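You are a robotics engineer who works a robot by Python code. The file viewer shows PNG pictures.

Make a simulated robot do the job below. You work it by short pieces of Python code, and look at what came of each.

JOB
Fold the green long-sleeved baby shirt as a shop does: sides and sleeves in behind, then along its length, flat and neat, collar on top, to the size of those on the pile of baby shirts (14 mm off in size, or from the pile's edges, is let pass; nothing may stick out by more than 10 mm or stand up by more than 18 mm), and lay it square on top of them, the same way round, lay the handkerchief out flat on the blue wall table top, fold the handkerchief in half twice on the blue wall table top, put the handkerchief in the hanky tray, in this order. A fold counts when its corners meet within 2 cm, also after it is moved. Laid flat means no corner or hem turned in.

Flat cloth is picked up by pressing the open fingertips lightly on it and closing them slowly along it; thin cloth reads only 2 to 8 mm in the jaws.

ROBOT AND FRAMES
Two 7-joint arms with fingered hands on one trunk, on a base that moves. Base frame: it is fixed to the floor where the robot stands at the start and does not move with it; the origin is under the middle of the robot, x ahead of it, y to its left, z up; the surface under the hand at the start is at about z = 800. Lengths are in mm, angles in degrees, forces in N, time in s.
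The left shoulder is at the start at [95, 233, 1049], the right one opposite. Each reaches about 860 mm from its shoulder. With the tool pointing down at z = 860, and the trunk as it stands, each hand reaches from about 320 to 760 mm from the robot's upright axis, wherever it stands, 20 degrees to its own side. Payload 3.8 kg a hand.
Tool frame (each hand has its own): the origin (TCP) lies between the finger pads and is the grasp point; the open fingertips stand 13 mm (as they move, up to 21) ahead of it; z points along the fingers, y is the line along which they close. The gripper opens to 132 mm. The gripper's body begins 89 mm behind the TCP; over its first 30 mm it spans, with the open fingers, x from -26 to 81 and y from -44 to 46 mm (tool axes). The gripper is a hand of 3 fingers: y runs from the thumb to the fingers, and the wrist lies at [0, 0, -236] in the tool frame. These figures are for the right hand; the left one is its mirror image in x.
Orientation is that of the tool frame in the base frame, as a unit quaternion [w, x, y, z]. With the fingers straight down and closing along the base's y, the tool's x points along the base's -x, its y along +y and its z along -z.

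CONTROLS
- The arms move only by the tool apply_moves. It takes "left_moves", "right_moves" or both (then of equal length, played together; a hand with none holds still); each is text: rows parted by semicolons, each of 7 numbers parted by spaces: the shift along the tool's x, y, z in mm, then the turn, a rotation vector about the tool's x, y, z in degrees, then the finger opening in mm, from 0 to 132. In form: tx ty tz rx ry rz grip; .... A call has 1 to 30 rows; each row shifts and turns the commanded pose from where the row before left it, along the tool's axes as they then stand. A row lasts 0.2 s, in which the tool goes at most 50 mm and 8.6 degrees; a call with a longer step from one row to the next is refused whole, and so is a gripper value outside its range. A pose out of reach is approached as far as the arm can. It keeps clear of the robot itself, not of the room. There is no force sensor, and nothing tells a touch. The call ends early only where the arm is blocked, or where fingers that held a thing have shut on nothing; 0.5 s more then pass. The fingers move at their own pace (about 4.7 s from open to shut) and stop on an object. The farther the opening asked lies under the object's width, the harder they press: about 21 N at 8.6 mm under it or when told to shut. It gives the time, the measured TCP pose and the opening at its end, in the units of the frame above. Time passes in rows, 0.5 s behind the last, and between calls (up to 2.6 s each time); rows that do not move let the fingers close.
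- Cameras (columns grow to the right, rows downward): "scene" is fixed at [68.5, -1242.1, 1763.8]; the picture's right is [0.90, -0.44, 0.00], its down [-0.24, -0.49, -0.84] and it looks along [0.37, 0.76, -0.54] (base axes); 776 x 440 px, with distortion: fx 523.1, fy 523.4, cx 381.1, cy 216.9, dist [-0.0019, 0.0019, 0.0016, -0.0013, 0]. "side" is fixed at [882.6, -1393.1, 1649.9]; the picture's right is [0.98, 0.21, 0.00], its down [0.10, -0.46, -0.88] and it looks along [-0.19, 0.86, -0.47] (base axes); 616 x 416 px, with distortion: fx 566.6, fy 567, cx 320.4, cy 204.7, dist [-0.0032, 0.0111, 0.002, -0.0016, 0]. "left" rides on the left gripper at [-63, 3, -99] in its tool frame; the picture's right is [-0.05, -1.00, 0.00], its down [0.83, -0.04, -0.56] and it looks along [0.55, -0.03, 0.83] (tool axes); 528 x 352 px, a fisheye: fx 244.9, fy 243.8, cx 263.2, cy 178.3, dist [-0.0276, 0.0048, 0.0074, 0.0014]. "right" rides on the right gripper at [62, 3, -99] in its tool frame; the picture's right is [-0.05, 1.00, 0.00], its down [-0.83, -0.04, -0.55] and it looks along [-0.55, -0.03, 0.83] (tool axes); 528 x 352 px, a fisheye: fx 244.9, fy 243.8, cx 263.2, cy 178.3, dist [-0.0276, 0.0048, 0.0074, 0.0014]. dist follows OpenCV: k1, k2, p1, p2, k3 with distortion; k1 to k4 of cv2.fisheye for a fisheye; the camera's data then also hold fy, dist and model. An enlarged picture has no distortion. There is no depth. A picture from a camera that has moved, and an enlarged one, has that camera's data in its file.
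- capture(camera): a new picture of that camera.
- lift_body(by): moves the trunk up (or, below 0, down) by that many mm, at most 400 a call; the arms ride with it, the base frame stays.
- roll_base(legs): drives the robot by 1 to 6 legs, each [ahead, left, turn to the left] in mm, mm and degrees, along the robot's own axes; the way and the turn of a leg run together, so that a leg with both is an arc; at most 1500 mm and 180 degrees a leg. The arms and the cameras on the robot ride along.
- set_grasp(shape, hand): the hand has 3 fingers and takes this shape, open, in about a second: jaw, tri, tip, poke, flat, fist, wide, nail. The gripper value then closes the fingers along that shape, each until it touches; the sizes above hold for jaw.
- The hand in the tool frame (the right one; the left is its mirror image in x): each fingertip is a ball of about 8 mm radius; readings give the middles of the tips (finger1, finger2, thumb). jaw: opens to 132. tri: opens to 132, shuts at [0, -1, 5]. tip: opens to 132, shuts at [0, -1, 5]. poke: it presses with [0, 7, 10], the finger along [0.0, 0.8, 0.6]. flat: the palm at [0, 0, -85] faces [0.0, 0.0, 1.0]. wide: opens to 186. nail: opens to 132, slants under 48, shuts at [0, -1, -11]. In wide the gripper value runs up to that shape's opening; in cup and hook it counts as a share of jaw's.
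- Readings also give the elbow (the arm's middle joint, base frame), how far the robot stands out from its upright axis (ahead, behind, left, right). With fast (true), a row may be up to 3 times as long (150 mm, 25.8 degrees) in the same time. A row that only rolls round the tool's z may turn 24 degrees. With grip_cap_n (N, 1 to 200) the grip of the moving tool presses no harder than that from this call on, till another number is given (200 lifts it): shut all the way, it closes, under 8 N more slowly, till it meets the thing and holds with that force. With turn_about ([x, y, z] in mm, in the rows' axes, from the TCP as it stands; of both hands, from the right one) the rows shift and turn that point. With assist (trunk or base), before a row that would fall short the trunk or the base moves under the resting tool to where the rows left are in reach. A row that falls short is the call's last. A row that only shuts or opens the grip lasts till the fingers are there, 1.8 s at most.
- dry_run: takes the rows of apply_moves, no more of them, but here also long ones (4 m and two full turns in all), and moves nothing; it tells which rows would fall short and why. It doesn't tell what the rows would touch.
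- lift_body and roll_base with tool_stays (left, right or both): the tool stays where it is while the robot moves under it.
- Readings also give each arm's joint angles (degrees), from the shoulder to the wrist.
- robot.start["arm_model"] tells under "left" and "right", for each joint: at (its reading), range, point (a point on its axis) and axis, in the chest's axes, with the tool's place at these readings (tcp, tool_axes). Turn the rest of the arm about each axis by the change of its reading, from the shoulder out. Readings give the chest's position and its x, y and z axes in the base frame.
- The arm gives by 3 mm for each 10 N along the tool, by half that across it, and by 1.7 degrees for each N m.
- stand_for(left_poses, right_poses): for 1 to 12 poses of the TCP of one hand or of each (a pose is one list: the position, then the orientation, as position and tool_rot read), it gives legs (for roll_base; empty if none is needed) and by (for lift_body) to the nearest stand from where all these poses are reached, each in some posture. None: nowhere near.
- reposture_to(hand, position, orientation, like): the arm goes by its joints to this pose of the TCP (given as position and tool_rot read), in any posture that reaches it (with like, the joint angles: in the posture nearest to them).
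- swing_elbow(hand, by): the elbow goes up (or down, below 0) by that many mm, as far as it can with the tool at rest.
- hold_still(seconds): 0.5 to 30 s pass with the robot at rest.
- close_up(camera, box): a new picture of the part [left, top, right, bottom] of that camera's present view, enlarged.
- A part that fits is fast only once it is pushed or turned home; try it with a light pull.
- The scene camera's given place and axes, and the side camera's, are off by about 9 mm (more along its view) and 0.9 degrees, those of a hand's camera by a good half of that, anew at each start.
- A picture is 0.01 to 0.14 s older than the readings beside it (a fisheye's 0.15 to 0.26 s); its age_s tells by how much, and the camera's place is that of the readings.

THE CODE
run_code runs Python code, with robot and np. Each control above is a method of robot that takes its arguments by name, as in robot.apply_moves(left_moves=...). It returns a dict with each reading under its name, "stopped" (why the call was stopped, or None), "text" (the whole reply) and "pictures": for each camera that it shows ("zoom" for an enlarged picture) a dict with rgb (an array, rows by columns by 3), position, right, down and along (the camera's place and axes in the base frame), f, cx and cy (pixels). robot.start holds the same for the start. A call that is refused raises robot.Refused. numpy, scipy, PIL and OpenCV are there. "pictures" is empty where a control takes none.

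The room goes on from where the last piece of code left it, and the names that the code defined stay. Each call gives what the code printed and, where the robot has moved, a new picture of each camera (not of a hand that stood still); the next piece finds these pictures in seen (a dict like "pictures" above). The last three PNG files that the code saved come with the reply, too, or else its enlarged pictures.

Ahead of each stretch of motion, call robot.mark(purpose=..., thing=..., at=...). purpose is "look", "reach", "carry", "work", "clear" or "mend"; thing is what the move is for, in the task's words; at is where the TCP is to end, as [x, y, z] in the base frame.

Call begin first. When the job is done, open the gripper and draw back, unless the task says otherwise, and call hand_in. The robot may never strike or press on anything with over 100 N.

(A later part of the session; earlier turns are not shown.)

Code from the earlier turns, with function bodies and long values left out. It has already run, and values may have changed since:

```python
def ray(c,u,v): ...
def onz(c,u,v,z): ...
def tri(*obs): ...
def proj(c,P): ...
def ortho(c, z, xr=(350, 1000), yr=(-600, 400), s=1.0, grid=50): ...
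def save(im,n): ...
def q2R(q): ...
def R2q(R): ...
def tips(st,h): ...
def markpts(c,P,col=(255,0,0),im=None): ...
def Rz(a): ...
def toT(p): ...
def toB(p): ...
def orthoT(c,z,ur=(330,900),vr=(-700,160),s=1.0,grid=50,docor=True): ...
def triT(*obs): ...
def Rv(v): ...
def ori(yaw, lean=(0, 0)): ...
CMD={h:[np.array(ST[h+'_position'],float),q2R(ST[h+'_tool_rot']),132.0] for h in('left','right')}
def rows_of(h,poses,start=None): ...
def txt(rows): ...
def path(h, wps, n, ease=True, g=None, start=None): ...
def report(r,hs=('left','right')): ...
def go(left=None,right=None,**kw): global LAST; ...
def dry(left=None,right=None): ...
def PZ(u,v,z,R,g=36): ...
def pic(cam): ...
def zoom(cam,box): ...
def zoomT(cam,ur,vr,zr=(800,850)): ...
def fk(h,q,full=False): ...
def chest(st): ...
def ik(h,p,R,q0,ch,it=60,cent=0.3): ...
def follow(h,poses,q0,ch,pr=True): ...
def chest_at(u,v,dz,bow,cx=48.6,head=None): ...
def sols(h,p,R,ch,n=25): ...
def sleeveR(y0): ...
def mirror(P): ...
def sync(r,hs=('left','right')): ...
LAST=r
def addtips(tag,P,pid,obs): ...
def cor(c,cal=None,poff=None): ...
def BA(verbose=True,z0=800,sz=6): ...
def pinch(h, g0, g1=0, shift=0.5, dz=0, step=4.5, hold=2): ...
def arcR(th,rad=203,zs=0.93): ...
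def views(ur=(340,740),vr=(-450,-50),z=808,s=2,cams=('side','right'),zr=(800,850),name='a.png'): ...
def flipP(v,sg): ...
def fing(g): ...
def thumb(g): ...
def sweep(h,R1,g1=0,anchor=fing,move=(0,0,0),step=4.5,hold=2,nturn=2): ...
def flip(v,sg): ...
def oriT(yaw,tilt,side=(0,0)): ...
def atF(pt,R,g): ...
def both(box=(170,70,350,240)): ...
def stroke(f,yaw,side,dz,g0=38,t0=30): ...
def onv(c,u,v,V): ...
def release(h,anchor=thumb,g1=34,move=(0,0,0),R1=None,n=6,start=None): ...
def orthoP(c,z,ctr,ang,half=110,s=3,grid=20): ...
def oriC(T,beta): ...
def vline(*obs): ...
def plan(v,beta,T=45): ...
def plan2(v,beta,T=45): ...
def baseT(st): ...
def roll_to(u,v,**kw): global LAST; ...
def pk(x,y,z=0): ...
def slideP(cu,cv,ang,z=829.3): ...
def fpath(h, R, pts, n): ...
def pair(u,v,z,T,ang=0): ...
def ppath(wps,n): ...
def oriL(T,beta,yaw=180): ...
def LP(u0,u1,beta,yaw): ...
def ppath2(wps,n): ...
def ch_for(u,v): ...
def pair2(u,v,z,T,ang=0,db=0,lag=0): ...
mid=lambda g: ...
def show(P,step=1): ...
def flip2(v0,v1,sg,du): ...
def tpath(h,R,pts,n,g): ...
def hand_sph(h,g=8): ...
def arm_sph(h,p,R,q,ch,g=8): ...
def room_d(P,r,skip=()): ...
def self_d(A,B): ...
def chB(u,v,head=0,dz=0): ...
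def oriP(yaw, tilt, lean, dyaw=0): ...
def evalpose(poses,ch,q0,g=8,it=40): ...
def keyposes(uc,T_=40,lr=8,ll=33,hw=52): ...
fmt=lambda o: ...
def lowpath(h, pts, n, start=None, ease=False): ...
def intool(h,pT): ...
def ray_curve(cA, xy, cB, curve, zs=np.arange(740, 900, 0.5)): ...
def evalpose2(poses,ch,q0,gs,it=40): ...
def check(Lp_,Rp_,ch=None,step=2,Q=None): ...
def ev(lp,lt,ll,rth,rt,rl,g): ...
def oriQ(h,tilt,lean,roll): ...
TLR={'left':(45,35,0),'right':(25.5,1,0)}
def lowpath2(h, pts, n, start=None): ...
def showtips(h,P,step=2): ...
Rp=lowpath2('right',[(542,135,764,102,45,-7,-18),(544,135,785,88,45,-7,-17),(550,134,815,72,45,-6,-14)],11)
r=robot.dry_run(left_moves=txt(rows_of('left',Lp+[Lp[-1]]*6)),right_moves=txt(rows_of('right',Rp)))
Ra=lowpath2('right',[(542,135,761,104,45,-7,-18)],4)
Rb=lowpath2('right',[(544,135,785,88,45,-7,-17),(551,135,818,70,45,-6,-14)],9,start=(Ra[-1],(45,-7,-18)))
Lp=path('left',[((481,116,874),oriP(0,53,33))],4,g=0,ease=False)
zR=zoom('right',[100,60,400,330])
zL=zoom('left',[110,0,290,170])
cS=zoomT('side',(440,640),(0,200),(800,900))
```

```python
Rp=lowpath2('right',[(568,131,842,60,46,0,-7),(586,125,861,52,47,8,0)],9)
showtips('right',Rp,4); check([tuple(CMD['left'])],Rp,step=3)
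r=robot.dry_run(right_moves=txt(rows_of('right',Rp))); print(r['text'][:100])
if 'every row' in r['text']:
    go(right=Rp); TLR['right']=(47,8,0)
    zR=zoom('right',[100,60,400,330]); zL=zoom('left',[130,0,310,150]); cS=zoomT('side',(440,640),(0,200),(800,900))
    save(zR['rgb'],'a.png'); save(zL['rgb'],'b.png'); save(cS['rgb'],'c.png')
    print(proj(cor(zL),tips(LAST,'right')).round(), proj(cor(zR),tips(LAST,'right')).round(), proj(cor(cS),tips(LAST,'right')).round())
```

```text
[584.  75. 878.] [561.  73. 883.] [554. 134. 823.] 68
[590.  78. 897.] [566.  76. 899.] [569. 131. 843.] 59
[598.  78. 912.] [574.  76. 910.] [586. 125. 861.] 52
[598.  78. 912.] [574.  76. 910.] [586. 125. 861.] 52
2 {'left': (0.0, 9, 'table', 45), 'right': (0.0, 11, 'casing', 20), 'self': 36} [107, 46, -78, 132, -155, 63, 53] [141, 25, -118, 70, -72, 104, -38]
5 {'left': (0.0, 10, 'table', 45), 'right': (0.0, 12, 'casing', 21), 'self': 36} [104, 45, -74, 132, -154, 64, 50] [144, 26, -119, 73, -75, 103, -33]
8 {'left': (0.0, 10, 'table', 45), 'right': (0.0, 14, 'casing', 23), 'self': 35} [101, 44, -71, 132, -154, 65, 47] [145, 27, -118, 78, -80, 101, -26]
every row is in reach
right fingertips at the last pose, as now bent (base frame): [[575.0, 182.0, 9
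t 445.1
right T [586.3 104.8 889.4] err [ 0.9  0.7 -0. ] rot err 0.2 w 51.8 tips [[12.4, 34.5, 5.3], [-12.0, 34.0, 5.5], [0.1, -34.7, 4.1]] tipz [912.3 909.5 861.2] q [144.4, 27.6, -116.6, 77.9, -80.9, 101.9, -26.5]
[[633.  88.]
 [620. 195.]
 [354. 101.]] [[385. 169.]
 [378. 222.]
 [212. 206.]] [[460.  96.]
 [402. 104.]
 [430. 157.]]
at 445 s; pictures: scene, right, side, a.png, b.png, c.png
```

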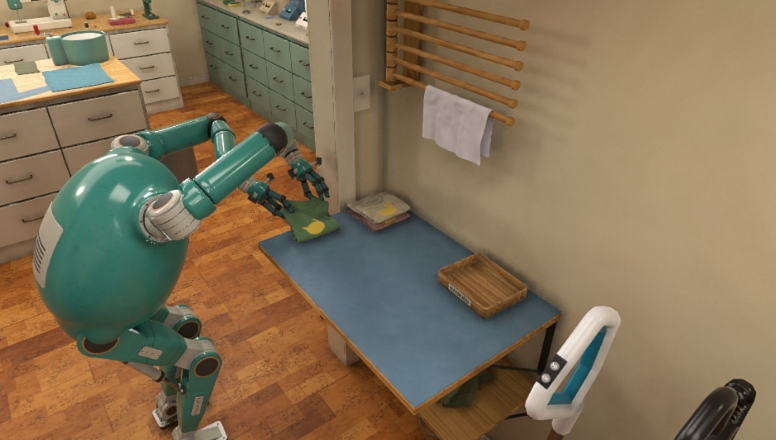

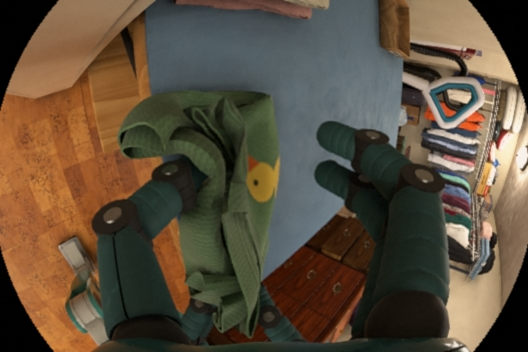

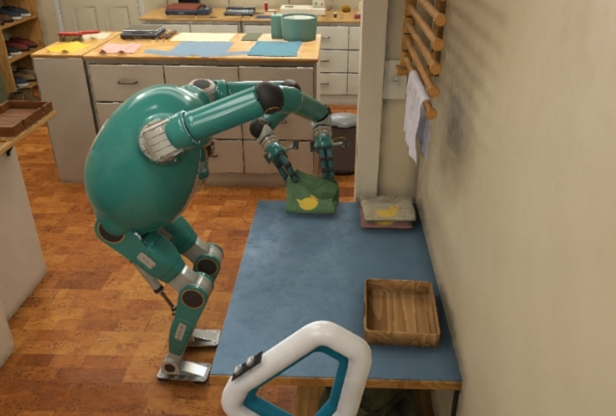

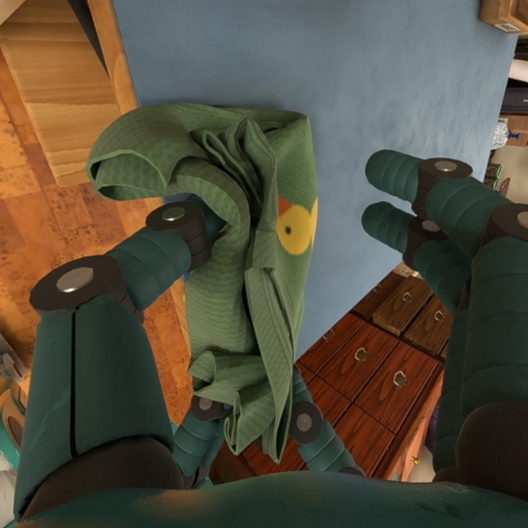

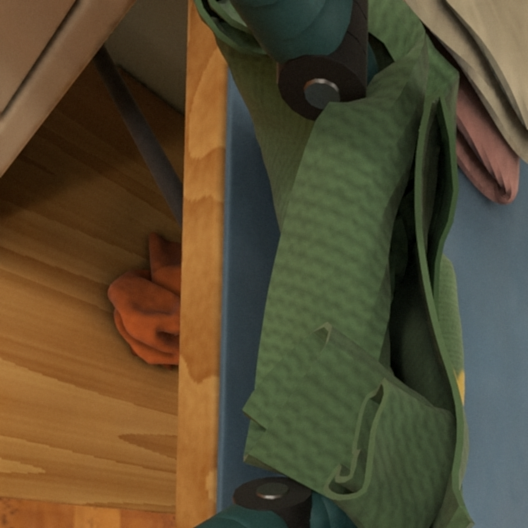

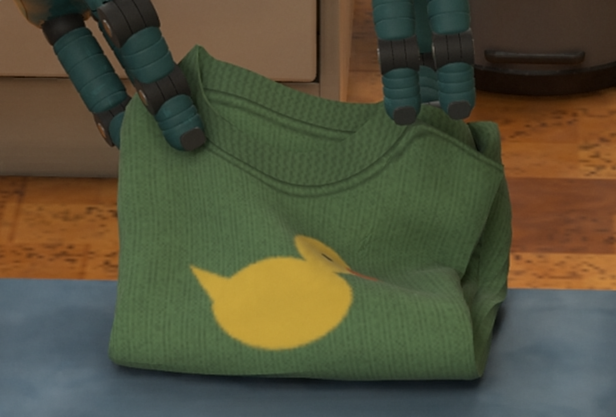

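```python
zR=zoom('right',[140,105,270,235]); zL=zoom('left',[170,0,280,80]); cC=zoomT('scene',(540,640),(80,160),(820,900))
save(zR['rgb'],'a.png'); save(zL['rgb'],'b.png'); save(cC['rgb'],'c.png')
print(proj(cor(zL),tips(LAST,'right')).round(), proj(cor(zR),tips(LAST,'right')).round(), proj(cor(cC),tips(LAST,'right')).round())
```

```text
[[850.  60.]
 [826. 246.]
 [366.  83.]] [[755. 139.]
 [733. 290.]
 [260. 245.]] [[486. 114.]
 [419. 151.]
 [376. 212.]]
at 446 s; pictures: a.png, b.png, c.png
```

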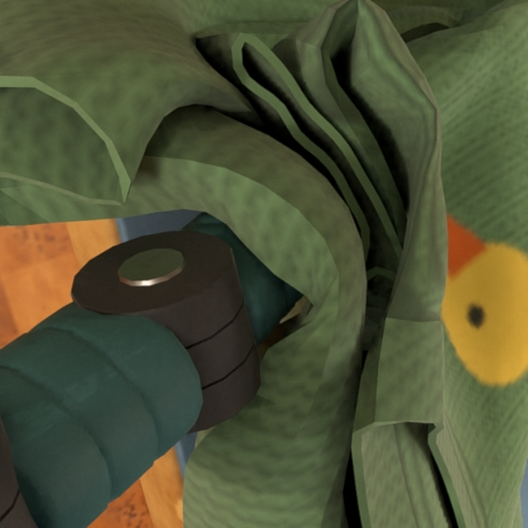

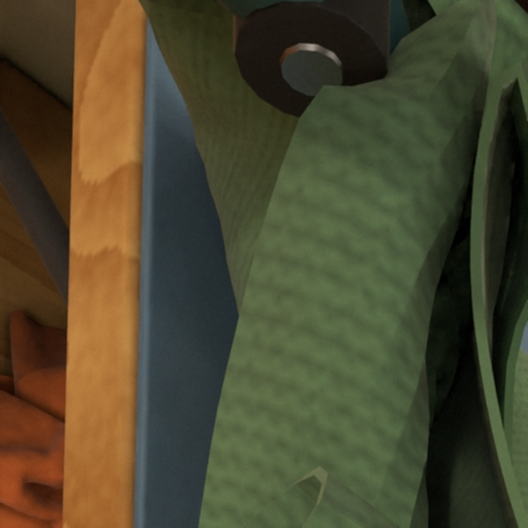

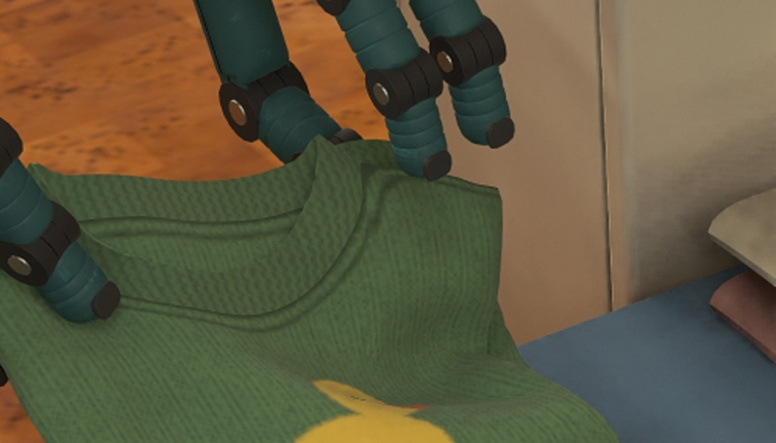

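```python
pts={'collar tip':triT((zR,358,428),(cC,320,137)),'collar base':triT((zR,388,322),(cC,368,163)),'shoulder corner':triT((zR,357,4),(cC,499,187),(cS,503,168))}
for k,(p,e) in pts.items(): print(k,p,e,intool('right',p))
for nm,xy in dict(edge=(310,300),arch=(350,270),cuffend=(365,255),cuff0=(240,40)).items():
    print(nm,[(z,intool('right',toT(onz(cor(zR),*xy,z))).tolist()) for z in (865,875,885)])
print(triT((zR,476,315),(cC,357,397),(cS,331,257)))
```

```text
collar tip [572.4 131.9 889.3] [1.0, 1.0] [-11.  -18.5 -21.5]
collar base [580.9 120.2 882.9] [1.4, 1.4] [ -4.4 -15.3  -7.5]
shoulder corner [618.5 107.3 866.5] [0.7, 0.9, 0.8] [ 30.  -18.4  18.2]
edge [(865, [-9.3, -29.0, 3.4]), (875, [-2.3, -25.9, -7.1]), (885, [4.8, -22.8, -17.5])]
arch [(865, [-8.0, -23.7, 9.3]), (875, [-1.1, -21.1, -1.7]), (885, [5.8, -18.5, -12.8])]
cuffend [(865, [-7.0, -21.6, 11.7]), (875, [-0.2, -19.2, 0.5]), (885, [6.6, -16.8, -10.8])]
cuff0 [(865, [28.9, -31.7, 5.8]), (875, [32.2, -28.3, -4.9]), (885, [35.4, -24.9, -15.6])]
(array([545.3,  66.5, 842. ]), [0.5, 1.1, 1.0])
at 446 s; pictures: none, as the robot has not moved
```

```python
Lp=path('left',[((481,129,836),oriP(0,52,30))],9,g=0)
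Ra=lowpath2('right',[(582,143,840,52,48,7,0),(580,155,811,56,50,5,0)],9)
Rb=lowpath2('right',[(579,170,788,76,52,4,0),(578,172,760,96,53,4,0)],9,start=(Ra[-1],(50,5,0)))
Rc=lowpath2('right',[(577,135,760,94,53,4,0),(577,135,815,60,53,5,0)],12,start=(Rb[-1],(53,4,0)))
showtips('right',Ra+Rb+Rc,3); check(Lp,Ra+Rb+Rc,step=3)
r=robot.dry_run(left_moves=txt(rows_of('left',Lp+[Lp[-1]]*21)),right_moves=txt(rows_of('right',Ra+Rb+Rc))); print(r['text'][:300])
```

```text
[597.  83. 908.] [573.  81. 906.] [585. 130. 856.] 52
[594.  96. 893.] [570.  94. 891.] [582. 142. 841.] 52
[593. 105. 878.] [569. 103. 876.] [581. 151. 824.] 54
[592. 110. 866.] [568. 109. 865.] [580. 160. 806.] 60
[591. 113. 862.] [567. 112. 861.] [579. 169. 791.] 74
[590. 108. 856.] [567. 107. 855.] [578. 172. 773.] 87
[590.  92. 850.] [566.  90. 849.] [578. 160. 760.] 96
[589.  68. 849.] [565.  67. 848.] [577. 135. 760.] 94
[589.  72. 852.] [565.  71. 851.] [577. 135. 769.] 88
[589.  81. 865.] [565.  79. 864.] [577. 135. 793.] 73
[589.  89. 877.] [565.  87. 876.] [577. 135. 815.] 60
2 {'left': (0.0, 9, 'table', 37), 'right': (0.0, 13, 'casing', 24), 'self': 29} [105, 47, -78, 132, -155, 61, 52] [143, 24, -117, 75, -80, 102, -26]
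5 {'left': (0.0, 9, 'table', 22), 'right': (0.0, 13, 'casing', 24), 'self': 27} [99, 47, -73, 131, -155, 61, 45] [142, 21, -118, 72, -79, 102, -25]
8 {'left': (0.0, 9, 'table', 13), 'right': (0.0, 12, 'casing', 23), 'self': 25} [93, 46, -69, 131, -155, 61, 40] [139, 18, -120, 68, -78, 103, -26]
11 {'left': (0.0, 10, 'table', 13), 'right': (0.0, 11, 'casing', 22), 'self': 27} [90, 45, -66, 130, -154, 62, 36] [138, 14, -121, 63, -77, 104, -27]
14 {'left': (0.0, 11, 'table', 13), 'right': (0.0, 11, 'casing', 22), 'self': 26} [87, 43, -63, 130, -153, 64, 33] [137, 13, -121, 62, -78, 104, -27]
17 {'left': (0.0, 11, 'table', 13), 'right': (0.0, 11, 'casing', 23), 'self': 27} [85, 42, -61, 130, -153, 65, 31] [135, 12, -122, 61, -79, 104, -26]
20 {'left': (0.0, 11, 'table', 13), 'right': (0.0, 13, 'table', 16), 'self': 19} [83, 41, -59, 130, -153, 65, 29] [135, 18, -122, 69, -80, 102, -24]
23 {'left': (0.0, 11, 'table', 13), 'right': (0.0, 13, 'table', 10), 'self': 18} [82, 41, -57, 130, -153, 66, 27] [136, 19, -121, 70, -81, 102, -24]
26 {'left': (0.0, 11, 'table', 13), 'right': (0.0, 12, 'table', 9), 'self': 20} [81, 40, -56, 130, -153, 67, 26] [137, 19, -121, 70, -80, 103, -24]
29 {'left': (0.0, 11, 'table', 13), 'right': (0.0, 11, 'table', 13), 'self': 22} [81, 40, -56, 130, -153, 67, 25] [140, 19, -121, 71, -79, 104, -25]
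every row is in reach
left fingertips at the last pose, as now bent (base frame): [[460.0, 225.0, 829.0], [441.0, 211.0, 823.0], [451.0, 207.0, 842.0]]
right fingertips at the last pose, as now bent (base frame): [[563.0, 199.0, 873.0], [540.0, 193.0, 872.0], [544.0, 238.0, 818.0]]
at 446 s; pictures: scene, side
```

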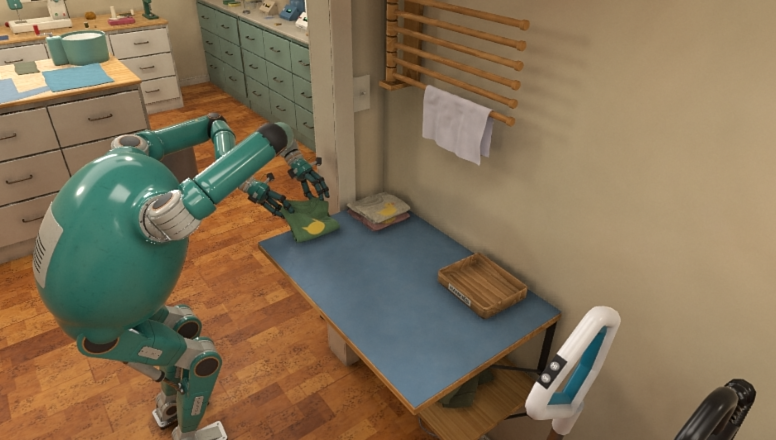

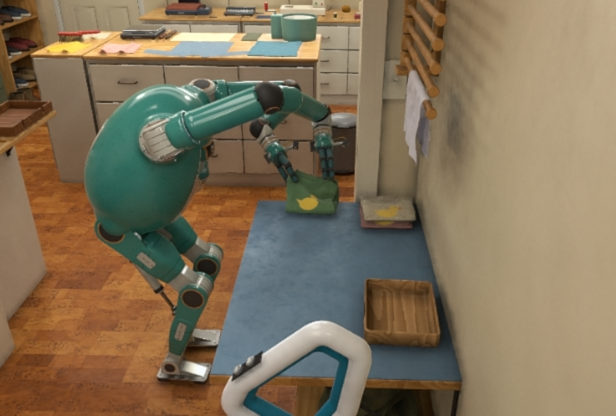

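```python
robot.mark(purpose='mend',thing='green baby shirt',at=[float(x) for x in toB([578,140,808])])
Ra=lowpath2('right',[(582,143,840,52,48,6,0),(580,155,811,56,50,4,0)],9)
Rb=lowpath2('right',[(579,171,788,76,52,2,0),(578,174,760,96,52,2,0)],9,start=(Ra[-1],(50,4,0)))
go(left=Lp,right=Ra+Rb); TLR['right']=(52,2,0); TLR['left']=(52,30,0)
zR=zoom('right',[80,60,400,330]); zL=zoom('left',[80,0,290,170]); cS=zoomT('side',(440,640),(0,200),(800,900))
save(zR['rgb'],'a.png'); save(zL['rgb'],'b.png'); save(cS['rgb'],'c.png')
print(proj(cor(zL),tips(LAST,'right')).round(), proj(cor(zR),tips(LAST,'right')).round())
```

```text
t 449.8
left T [480.5 129.1 835.9] err [-0.5  0.1 -0.1] rot err 0.1 w 6.0 tips [[-12.6, 9.2, 5.2], [12.1, 7.5, 4.1], [-0.5, -9.7, 2.5]] tipz [829.8 824.1 842.3] q [108.0, 49.1, -85.3, 130.8, -158.7, 54.7, 56.1]
right T [579.2 142.5 808. ] err [1.4 0.3 0.5] rot err 0.2 w 92.6 tips [[12.5, 54.4, 5.5], [-12.2, 54.5, 5.8], [0.1, -57.8, 3.7]] tipz [847.8 847.2 760.1] q [133.0, 12.5, -118.6, 58.0, -80.1, 106.0, -28.0]
[[558. 171.]
 [554. 248.]
 [225. 189.]] [[447. 173.]
 [436. 222.]
 [193. 212.]]
at 450 s; pictures: scene, right, left, side, a.png, b.png, c.png
```

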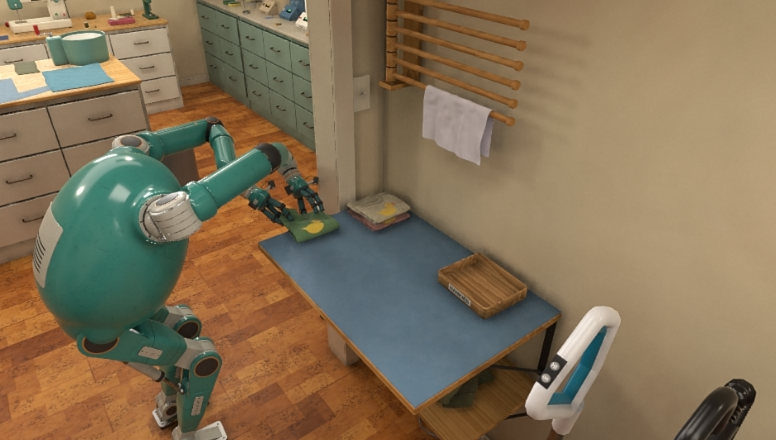

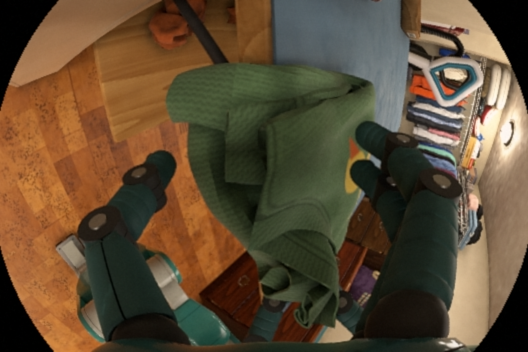

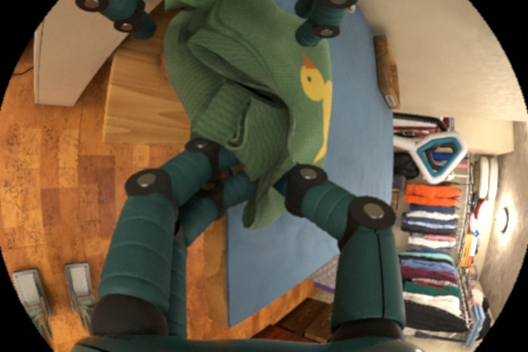

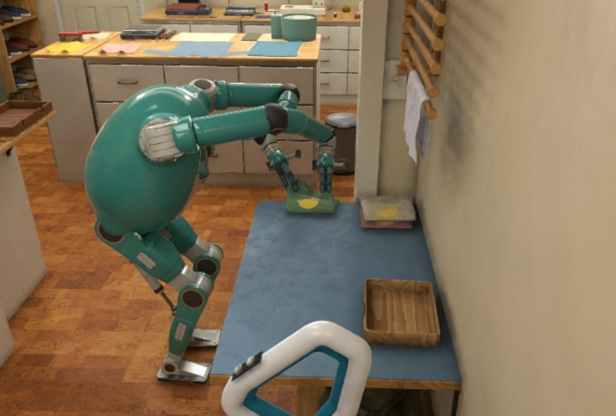

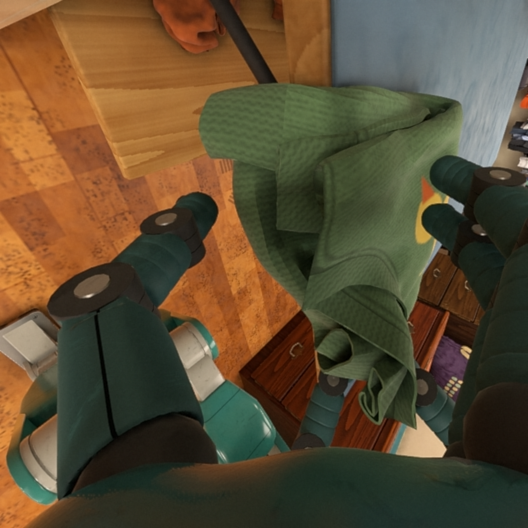

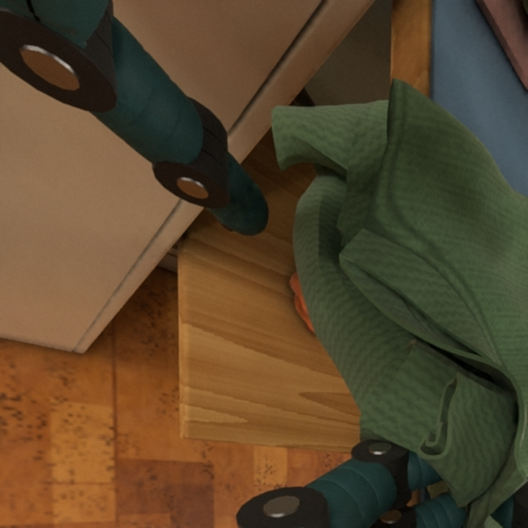

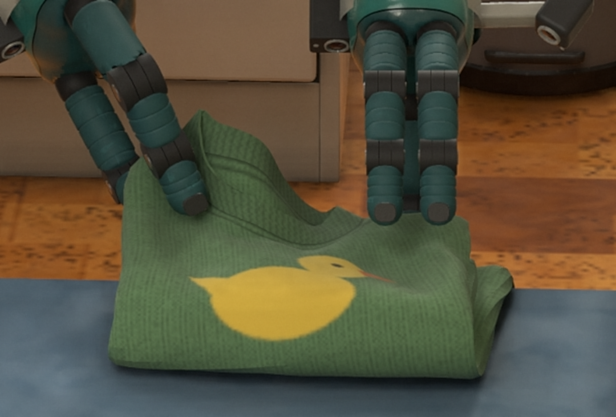

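```python
print('flap',triT((zR,207,157),(zL,280,168)),triT((zR,203,108),(zL,272,108)))
print('shoulder',triT((zR,318,165),(zL,393,80)))
print('collar',triT((zR,302,308),(zL,340,260)),triT((zR,302,308),(cS,333,209)))
print('cuff',triT((zR,276,230),(zL,338,225)))
curveL=[(318,178),(300,200),(293,240),(302,290),(320,340),(345,380),(360,400)]
for xy in [(234,168),(236,205),(245,235),(265,268),(300,303)]:
    print(xy,ray_curve(zR,xy,zL,curveL))
print('fold',triT((cS,480,372),(zR,458,102)))
```

```text
flap (array([599.6, 157.4, 756.7]), [1.7, 1.7]) (array([619.9, 157. , 757. ]), [1.5, 1.5])
shoulder (array([603.5, 149.7, 814.3]), [0.1, 0.1])
collar (array([543.7, 166.2, 814.4]), [0.1, 0.1]) (array([543.5, 166.4, 814.6]), [0.4, 0.4])
cuff (array([568.8, 152.9, 790.5]), [0.9, 0.9])
(234, 168) (array([592., 149., 760.]), np.float64(0.6), array([301., 198.]))
(236, 205) (array([574., 153., 762.]), np.float64(2.1), array([291., 240.]))
(245, 235) (array([565., 161., 776.]), np.float64(4.4), array([289., 240.]))
(265, 268) (array([561., 169., 798.]), np.float64(0.2), array([298., 211.]))
(300, 303) (array([516., 147., 793.]), np.float64(0.3), array([351., 388.]))
fold (array([607.3,   4.6, 821.9]), [3.2, 3.2])
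at 450 s; pictures: none, as the robot has not moved
```

```python
def onu(c,xy,u):
    a=toT(onz(cor(c),*xy,700)); b=toT(onz(cor(c),*xy,800)); t=(u-a[0])/(b[0]-a[0]); return a+t*(b-a)
for nm,xr,xl in [('dip',(165,218),(190,187)),('pip',(92,286),(50,70))]:
    pr=onu(zR,xr,589); pl=onu(zL,xl,568); print(nm,pr.round(),pl.round(),intool('right',pr),intool('right',pl))
print(toT(tips(LAST,'right')).round())
```

```text
dip [589. 191. 774.] [568. 187. 770.] [ 10.5 -56.6 -17.6] [-10.7 -57.6 -12.6]
pip [589. 220. 793.] [568. 216. 784.] [ 11.6 -59.3 -52.2] [ -9.7 -63.7 -43.8]
[[592. 105. 848.]
 [567. 104. 847.]
 [579. 175. 760.]]
at 450 s; pictures: none, as the robot has not moved
```

```python
Ra=lowpath2('right',[(578,170,738,116,52,1,0),(577,152,726,128,52,0,0),(576,125,725,128,52,0,0)],11)
Rb=lowpath2('right',[(576,136,742,116,52,0,0),(576,143,762,100,52,1,0),(576,143,785,82,52,2,0),(576,139,810,64,52,3,0)],14,start=(Ra[-1],(52,0,0)))
showtips('right',Ra+Rb,3); check([tuple(CMD['left'])],Ra+Rb,step=3)
r=robot.dry_run(right_moves=txt(rows_of('right',Ra+Rb))); print(r['text'][:300])
```

```text
[590. 101. 848.] [566. 101. 847.] [578. 174. 755.] 100
[590.  91. 844.] [566.  90. 843.] [578. 171. 742.] 113
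[589.  68. 841.] [565.  68. 840.] [577. 158. 728.] 127
[588.  44. 839.] [564.  44. 839.] [576. 134. 725.] 128
[588.  50. 845.] [564.  50. 845.] [576. 134. 738.] 119
[588.  66. 852.] [564.  66. 852.] [576. 142. 756.] 105
[588.  76. 858.] [564.  75. 858.] [576. 143. 773.] 91
[588.  84. 865.] [564.  83. 865.] [576. 143. 791.] 78
[588.  89. 874.] [564.  88. 873.] [576. 139. 810.] 64
[588.  89. 874.] [564.  88. 873.] [576. 139. 810.] 64
2 {'left': (0.0, 8, 'table', 13), 'right': (0.0, 11, 'casing', 18), 'self': 27} [101, 48, -77, 131, -156, 57, 48] [133, 12, -120, 58, -79, 104, -27]
5 {'left': (0.0, 9, 'table', 13), 'right': (0.0, 11, 'casing', 16), 'self': 20} [95, 47, -72, 131, -155, 60, 42] [132, 14, -121, 59, -79, 104, -27]
8 {'left': (0.0, 10, 'table', 13), 'right': (0.0, 13, 'casing', 16), 'self': 15} [91, 45, -67, 130, -154, 61, 38] [132, 18, -121, 64, -80, 102, -26]
11 {'left': (0.0, 10, 'table', 13), 'right': (0.0, 13, 'casing', 17), 'self': 18} [88, 44, -64, 130, -154, 63, 34] [132, 20, -121, 67, -80, 102, -25]
14 {'left': (0.0, 11, 'table', 13), 'right': (0.0, 12, 'casing', 17), 'self': 27} [86, 43, -62, 130, -153, 64, 32] [134, 18, -121, 65, -79, 103, -26]
17 {'left': (0.0, 11, 'table', 13), 'right': (0.0, 12, 'table', 17), 'self': 27} [84, 42, -60, 130, -153, 65, 30] [135, 18, -121, 66, -78, 103, -26]
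20 {'left': (0.0, 11, 'table', 13), 'right': (0.0, 11, 'table', 17), 'self': 25} [83, 41, -58, 130, -153, 66, 28] [137, 18, -121, 67, -78, 104, -26]
23 {'left': (0.0, 11, 'table', 13), 'right': (0.0, 11, 'table', 15), 'self': 25} [82, 40, -57, 130, -153, 66, 27] [139, 18, -121, 68, -77, 104, -26]
24 {'left': (0.0, 11, 'table', 13), 'right': (0.0, 11, 'table', 14), 'self': 25} [81, 40, -56, 130, -153, 67, 26] [140, 19, -121, 68, -77, 104, -26]
every row is in reach
right fingertips at the last pose, as now bent (base frame): [[564.0, 187.0, 885.0], [541.0, 181.0, 884.0], [540.0, 253.0, 798.0]]
at 451 s; pictures: scene, side
```

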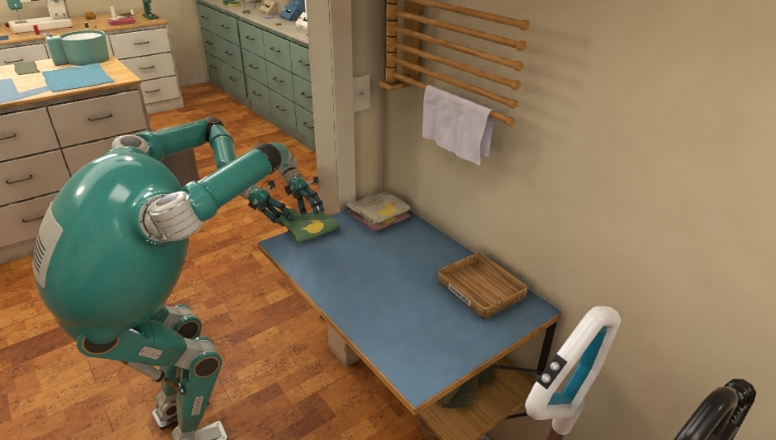

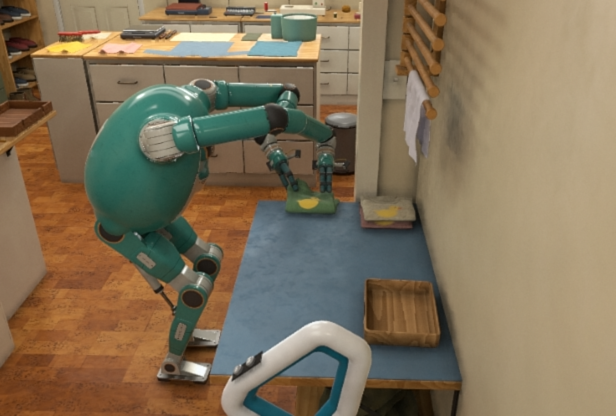

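```python
z1=zoom('right',[150,0,300,100]); z2=zoom('side',[200,180,480,416]); z3=zoom('scene',[250,220,580,440])
save(z1['rgb'],'a.png'); save(z3['rgb'],'b.png')
for xy in [(215,0),(268,80)]:
    print([(v,toT(onz(cor(zR),*xy,z)).round().tolist()) for v,z in enumerate((750,700,650,600,550,500))])
```

```text
[(0, [658.0, 133.0, 750.0]), (1, [666.0, 97.0, 700.0]), (2, [675.0, 61.0, 650.0]), (3, [683.0, 25.0, 600.0]), (4, [691.0, -12.0, 550.0]), (5, [699.0, -48.0, 500.0])]
[(0, [626.0, 110.0, 750.0]), (1, [622.0, 64.0, 700.0]), (2, [617.0, 18.0, 650.0]), (3, [613.0, -28.0, 600.0]), (4, [608.0, -73.0, 550.0]), (5, [603.0, -119.0, 500.0])]
at 451 s; pictures: a.png, b.png
```

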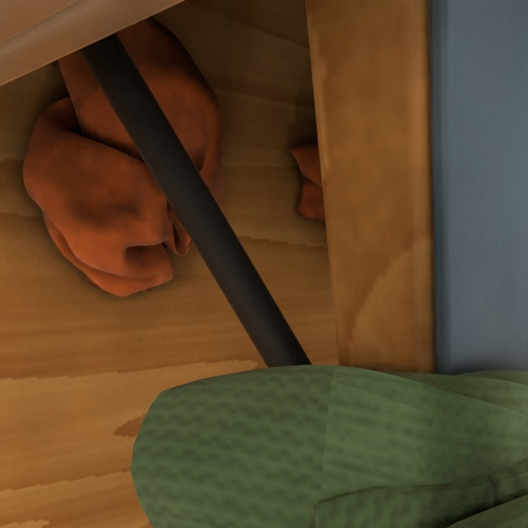

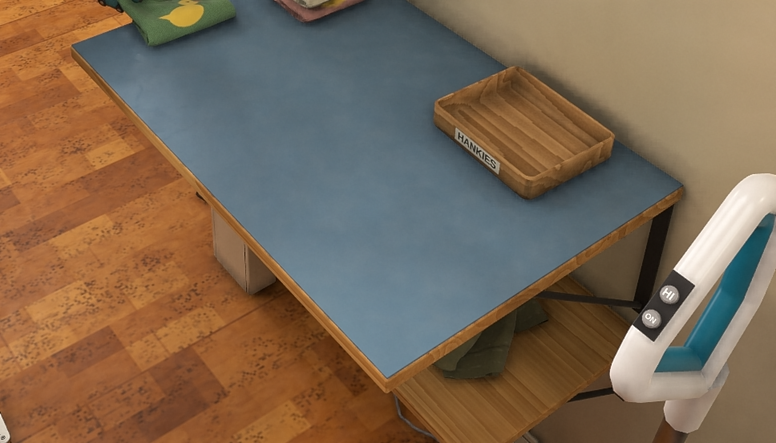

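```python
print(onu(z3,(661,220),868).round(),onu(z3,(645,305),868).round(),toT(onz(cor(z3),683,187,802)).round())
def onv(c,xy,v):
    a=toT(onz(cor(c),*xy,700)); b=toT(onz(cor(c),*xy,800)); t=(v-a[1])/(b[1]-a[1]); return a+t*(b-a)
for v in (-600,-585): print(onv(z3,(640,305),v).round(),onv(z3,(545,295),v).round())
for v in (45,60,80): print(v,onv(z1,(103,50),v).round(),onv(z1,(288,362),v).round())
```

```text
[ 868. -649.  728.] [ 868. -656.  564.] [ 870. -667.  802.]
[ 955. -600.  453.] [ 704. -600.  644.]
[ 982. -585.  421.] [ 724. -585.  616.]
45 [714.  45. 605.] [618.  45. 678.]
60 [707.  60. 627.] [620.  60. 695.]
80 [699.  80. 658.] [622.  80. 716.]
at 451 s; pictures: none, as the robot has not moved
```

```python
robot.mark(purpose='reach',thing='green baby shirt',at=[float(x) for x in toB([576,82,787])])
go(right=Ra); TLR['right']=(52,0,0)
zR=zoom('right',[60,60,400,330]); zL=zoom('left',[100,0,290,170])
save(zR['rgb'],'a.png'); save(zL['rgb'],'b.png')
print(proj(cor(zL),tips(LAST,'right')).round(), proj(cor(zR),tips(LAST,'right')).round())
```

```text
t 453.5
right T [577.2  84.5 785.3] err [1.2 1.1 0.2] rot err 0.1 w 128.4 tips [[12.3, 72.1, 6.3], [-12.0, 72.7, 6.4], [-0.7, -72.5, 4.3]] tipz [838.2 838.6 725.6] q [132.1, 20.1, -121.9, 67.0, -80.2, 101.3, -25.3]
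[[613. 264.]
 [611. 322.]
 [271. 275.]] [[493. 177.]
 [480. 220.]
 [201. 216.]]
at 453 s; pictures: scene, right, side, a.png, b.png
```

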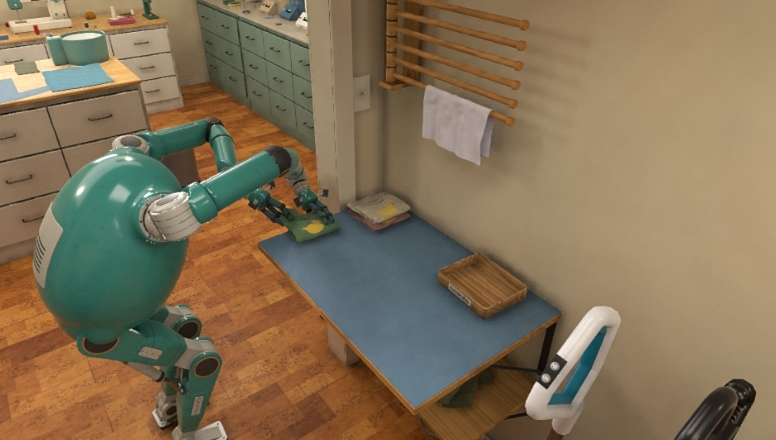

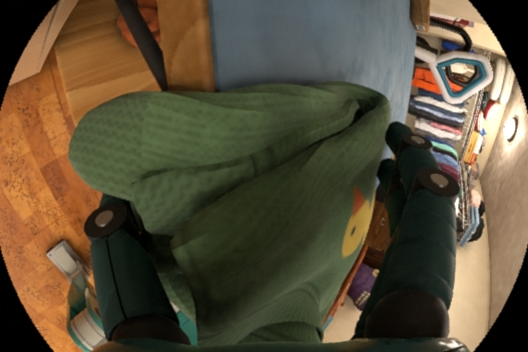

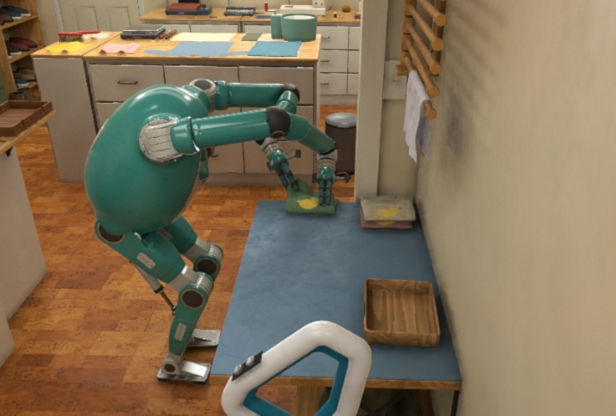

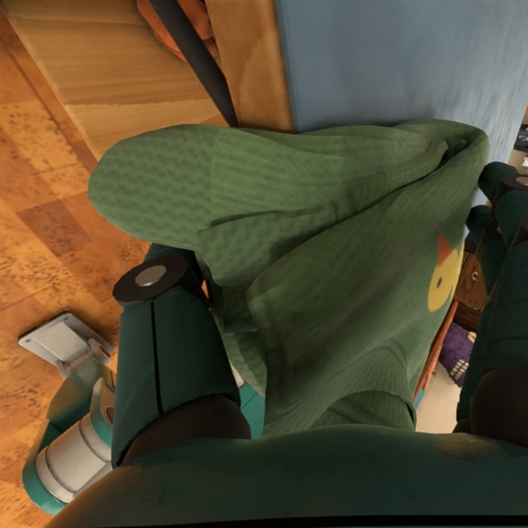

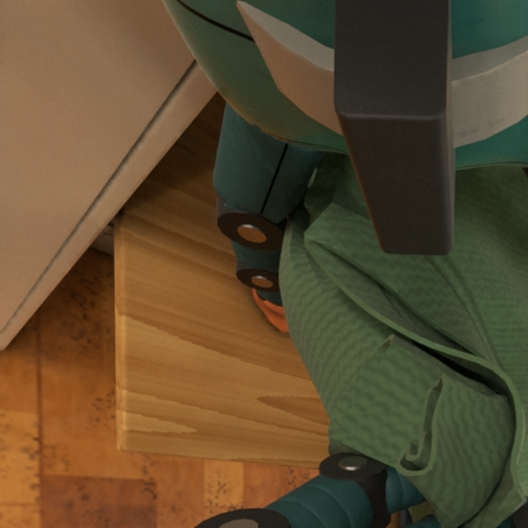

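```python
go(right=Rb); TLR['right']=(52,3,0)
zR=zoom('right',[80,60,400,330]); zL=zoom('left',[120,0,300,150]); cS=zoomT('side',(440,640),(0,200),(800,900))
save(zR['rgb'],'a.png'); save(zL['rgb'],'b.png'); save(cS['rgb'],'c.png')
print(proj(cor(zL),tips(LAST,'right')).round(), proj(cor(zR),tips(LAST,'right')).round())
```

```text
t 456.8
right T [576.7 117.8 844.5] err [ 0.9  0.8 -0.4] rot err 0.1 w 66.2 tips [[11.6, 39.8, 5.0], [-11.4, 40.4, 4.4], [-0.9, -43.2, 3.9]] tipz [873.2 873.3 808. ] q [138.4, 19.1, -118.9, 68.2, -79.1, 105.4, -26.3]
[[662. 132.]
 [657. 229.]
 [330. 166.]] [[412. 177.]
 [407. 223.]
 [226. 212.]]
at 457 s; pictures: scene, right, side, a.png, b.png, c.png
```

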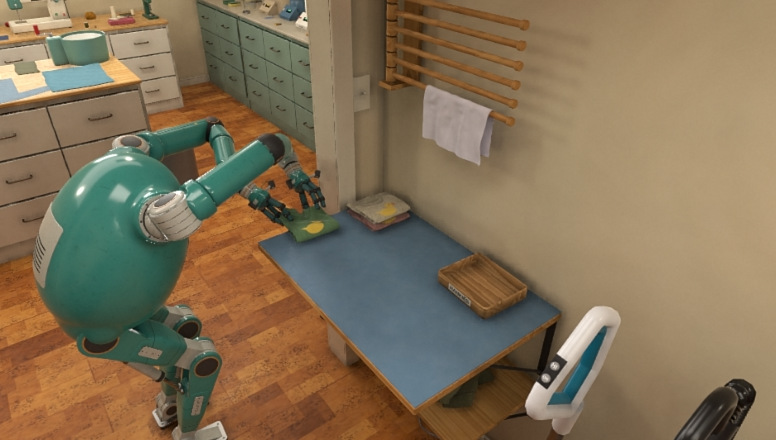

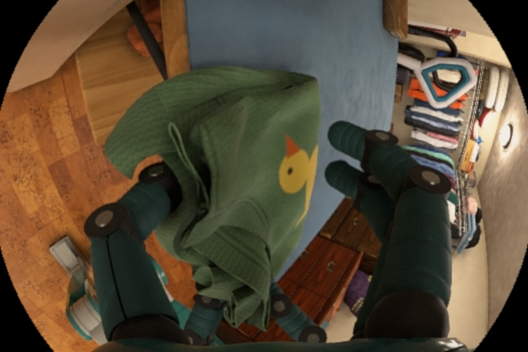

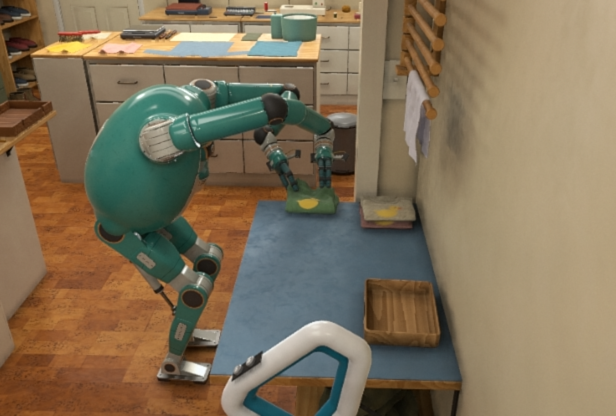

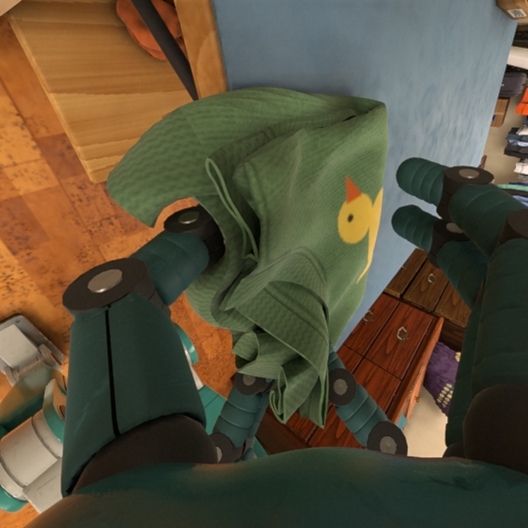

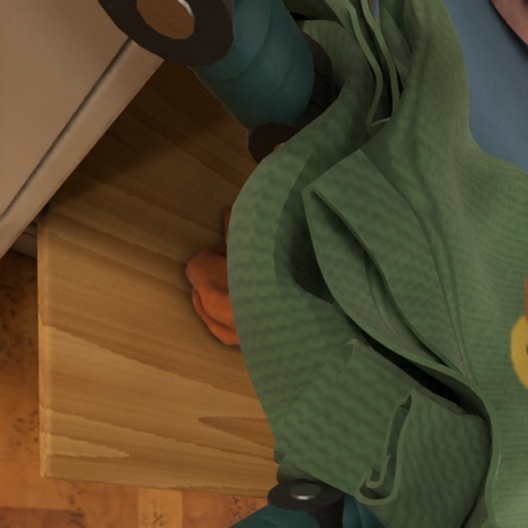

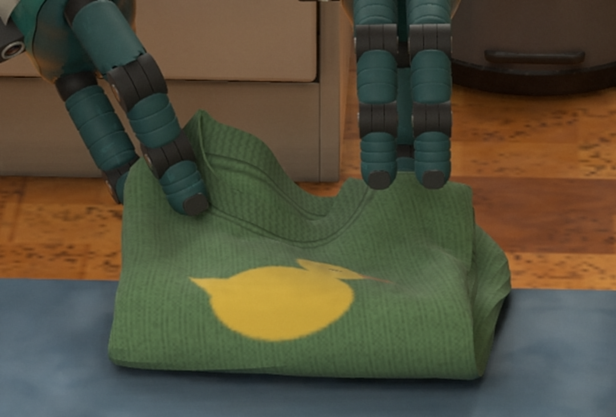

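```python
zR=zoom('right',[120,110,260,250]); zL=zoom('left',[160,0,270,90]); cC=zoomT('scene',(540,640),(80,170),(800,880))
save(zR['rgb'],'a.png'); save(zL['rgb'],'b.png'); save(cC['rgb'],'c.png')
print(proj(cor(zL),tips(LAST,'right')).round(), proj(cor(zR),tips(LAST,'right')).round(), proj(cor(cC),tips(LAST,'right')).round())
```

```text
[[887. 110.]
 [878. 276.]
 [316. 167.]] [[798. 120.]
 [784. 249.]
 [272. 219.]] [[445. 176.]
 [380. 200.]
 [335. 300.]]
at 457 s; pictures: a.png, b.png, c.png
```

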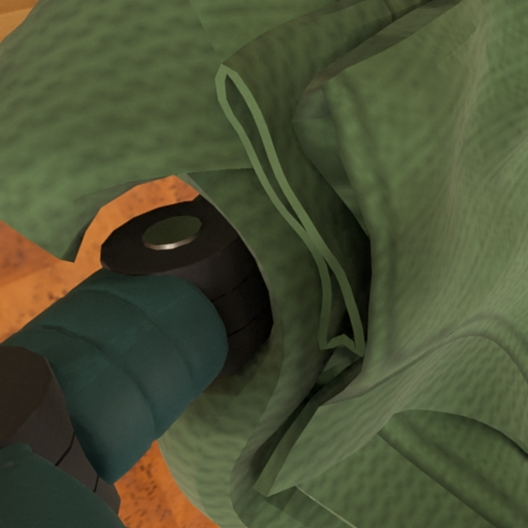

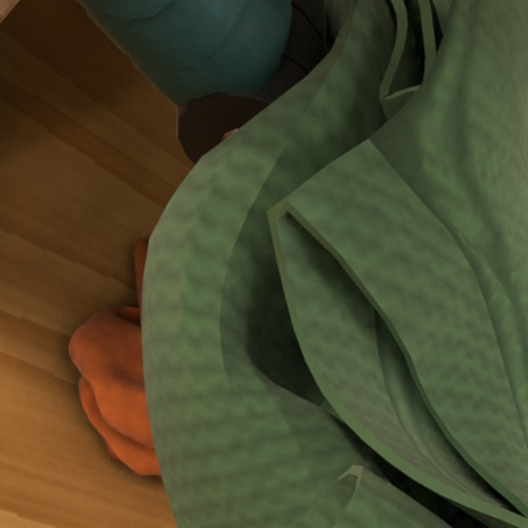

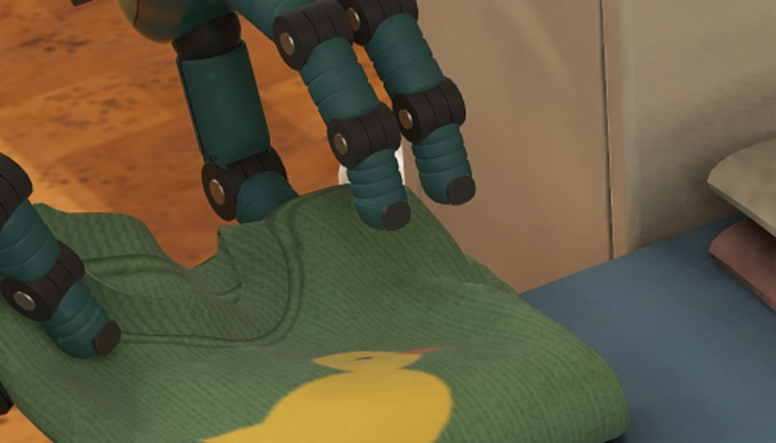

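```python
pts={'collar tip':triT((zR,258,490),(zL,271,211),(cC,218,227)),'collar base':triT((zR,325,403),(zL,370,140)),'shoulder corner':triT((zR,322,85),(cC,410,190),(cS,470,187)),'cuff in':triT((zR,322,347),(zL,383,98))}
for k,(p,e) in pts.items(): print(k,p,e,intool('right',p))
curveL=[(355,0),(335,55),(270,105),(205,155),(160,210),(143,290),(148,390),(172,520)]
for xy in [(180,175),(230,225),(262,275),(270,330),(235,378),(190,410),(162,445),(180,490)]:
    p=ray_curve(zR,xy,zL,curveL); print(xy,p,intool('right',p[0]))
print('flap',[toT(onz(cor(zR),70,260,z)).round() for z in (780,790,800,810)])
```

```text
collar tip [549.6 166.  830.2] [0.6, 1.3, 1.3] [-25.4 -40.9 -30.7]
collar base [560.3 155.3 834.2] [0.1, 0.1] [-15.1 -31.2 -24.1]
shoulder corner [605.2 145.6 836. ] [1.1, 2.0, 1.4] [ 29.4 -23.7 -15.2]
cuff in [567.7 152.4 832.5] [0.3, 0.3] [ -7.9 -30.7 -20.3]
(180, 175) (array([582., 147., 793.]), np.float64(1.3), array([222., 142.])) [  4.9 -58.5   8.9]
(230, 225) (array([579., 149., 810.]), np.float64(1.9), array([280.,  99.])) [  2.6 -46.4  -3.3]
(262, 275) (array([576., 153., 822.]), np.float64(1.0), array([318.,  67.])) [  0.1 -39.3 -13.9]
(270, 330) (array([571., 157., 827.]), np.float64(1.5), array([323.,  65.])) [ -4.5 -37.9 -20.4]
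(235, 378) (array([564., 162., 824.]), np.float64(1.3), array([267., 109.])) [-11.4 -43.3 -22.9]
(190, 410) (array([558., 166., 816.]), np.float64(0.7), array([193., 170.])) [-17.5 -52.1 -21.5]
(162, 445) (array([547., 169., 806.]), np.float64(16.6), array([127., 284.])) [-28.7 -61.8 -18.3]
(180, 490) (array([543., 171., 813.]), np.float64(1.8), array([142., 289.])) [-32.4 -57.5 -24.3]
flap [array([570., 163., 780.]), array([575., 166., 790.]), array([579., 169., 800.]), array([584., 172., 810.])]
at 457 s; pictures: none, as the robot has not moved
```

```python
robot.mark(purpose='reach',thing='green baby shirt',at=[float(x) for x in toB([576,137,828])])
Rp=lowpath2('right',[(576,139,813,36,53,4,0),(576,139,816,0,53,5,0)],15)
Rp+=[Rp[-1]]
r=robot.dry_run(right_moves=txt(rows_of('right',Rp))); print(r['text'][:100])
if 'every row' in r['text']:
    go(right=Rp,grip_cap_n=12); TLR['right']=(53,5,0)
    zR=zoom('right',[130,80,380,330]); zL=zoom('left',[120,0,330,200]); cS=zoomT('side',(440,640),(0,200),(800,900))
    save(zR['rgb'],'a.png'); save(zL['rgb'],'b.png'); save(cS['rgb'],'c.png')
```

```text
every row is in reach
right fingertips at the last pose, as now bent (base frame): [[559.0, 215.0, 8
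t 460.5
right T [576.1 135.1 828.9] err [ 0.5  0.6 -0. ] rot err 0.2 w 0.0 tips [[12.1, 9.4, 7.2], [-12.5, 8.1, 6.6], [-0.7, -12.9, 6.1]] tipz [832.8 830.8 814.9] q [136.9, 15.4, -119.2, 65.7, -80.3, 105.1, -25.3]
at 461 s; pictures: scene, right, side, a.png, b.png, c.png
```

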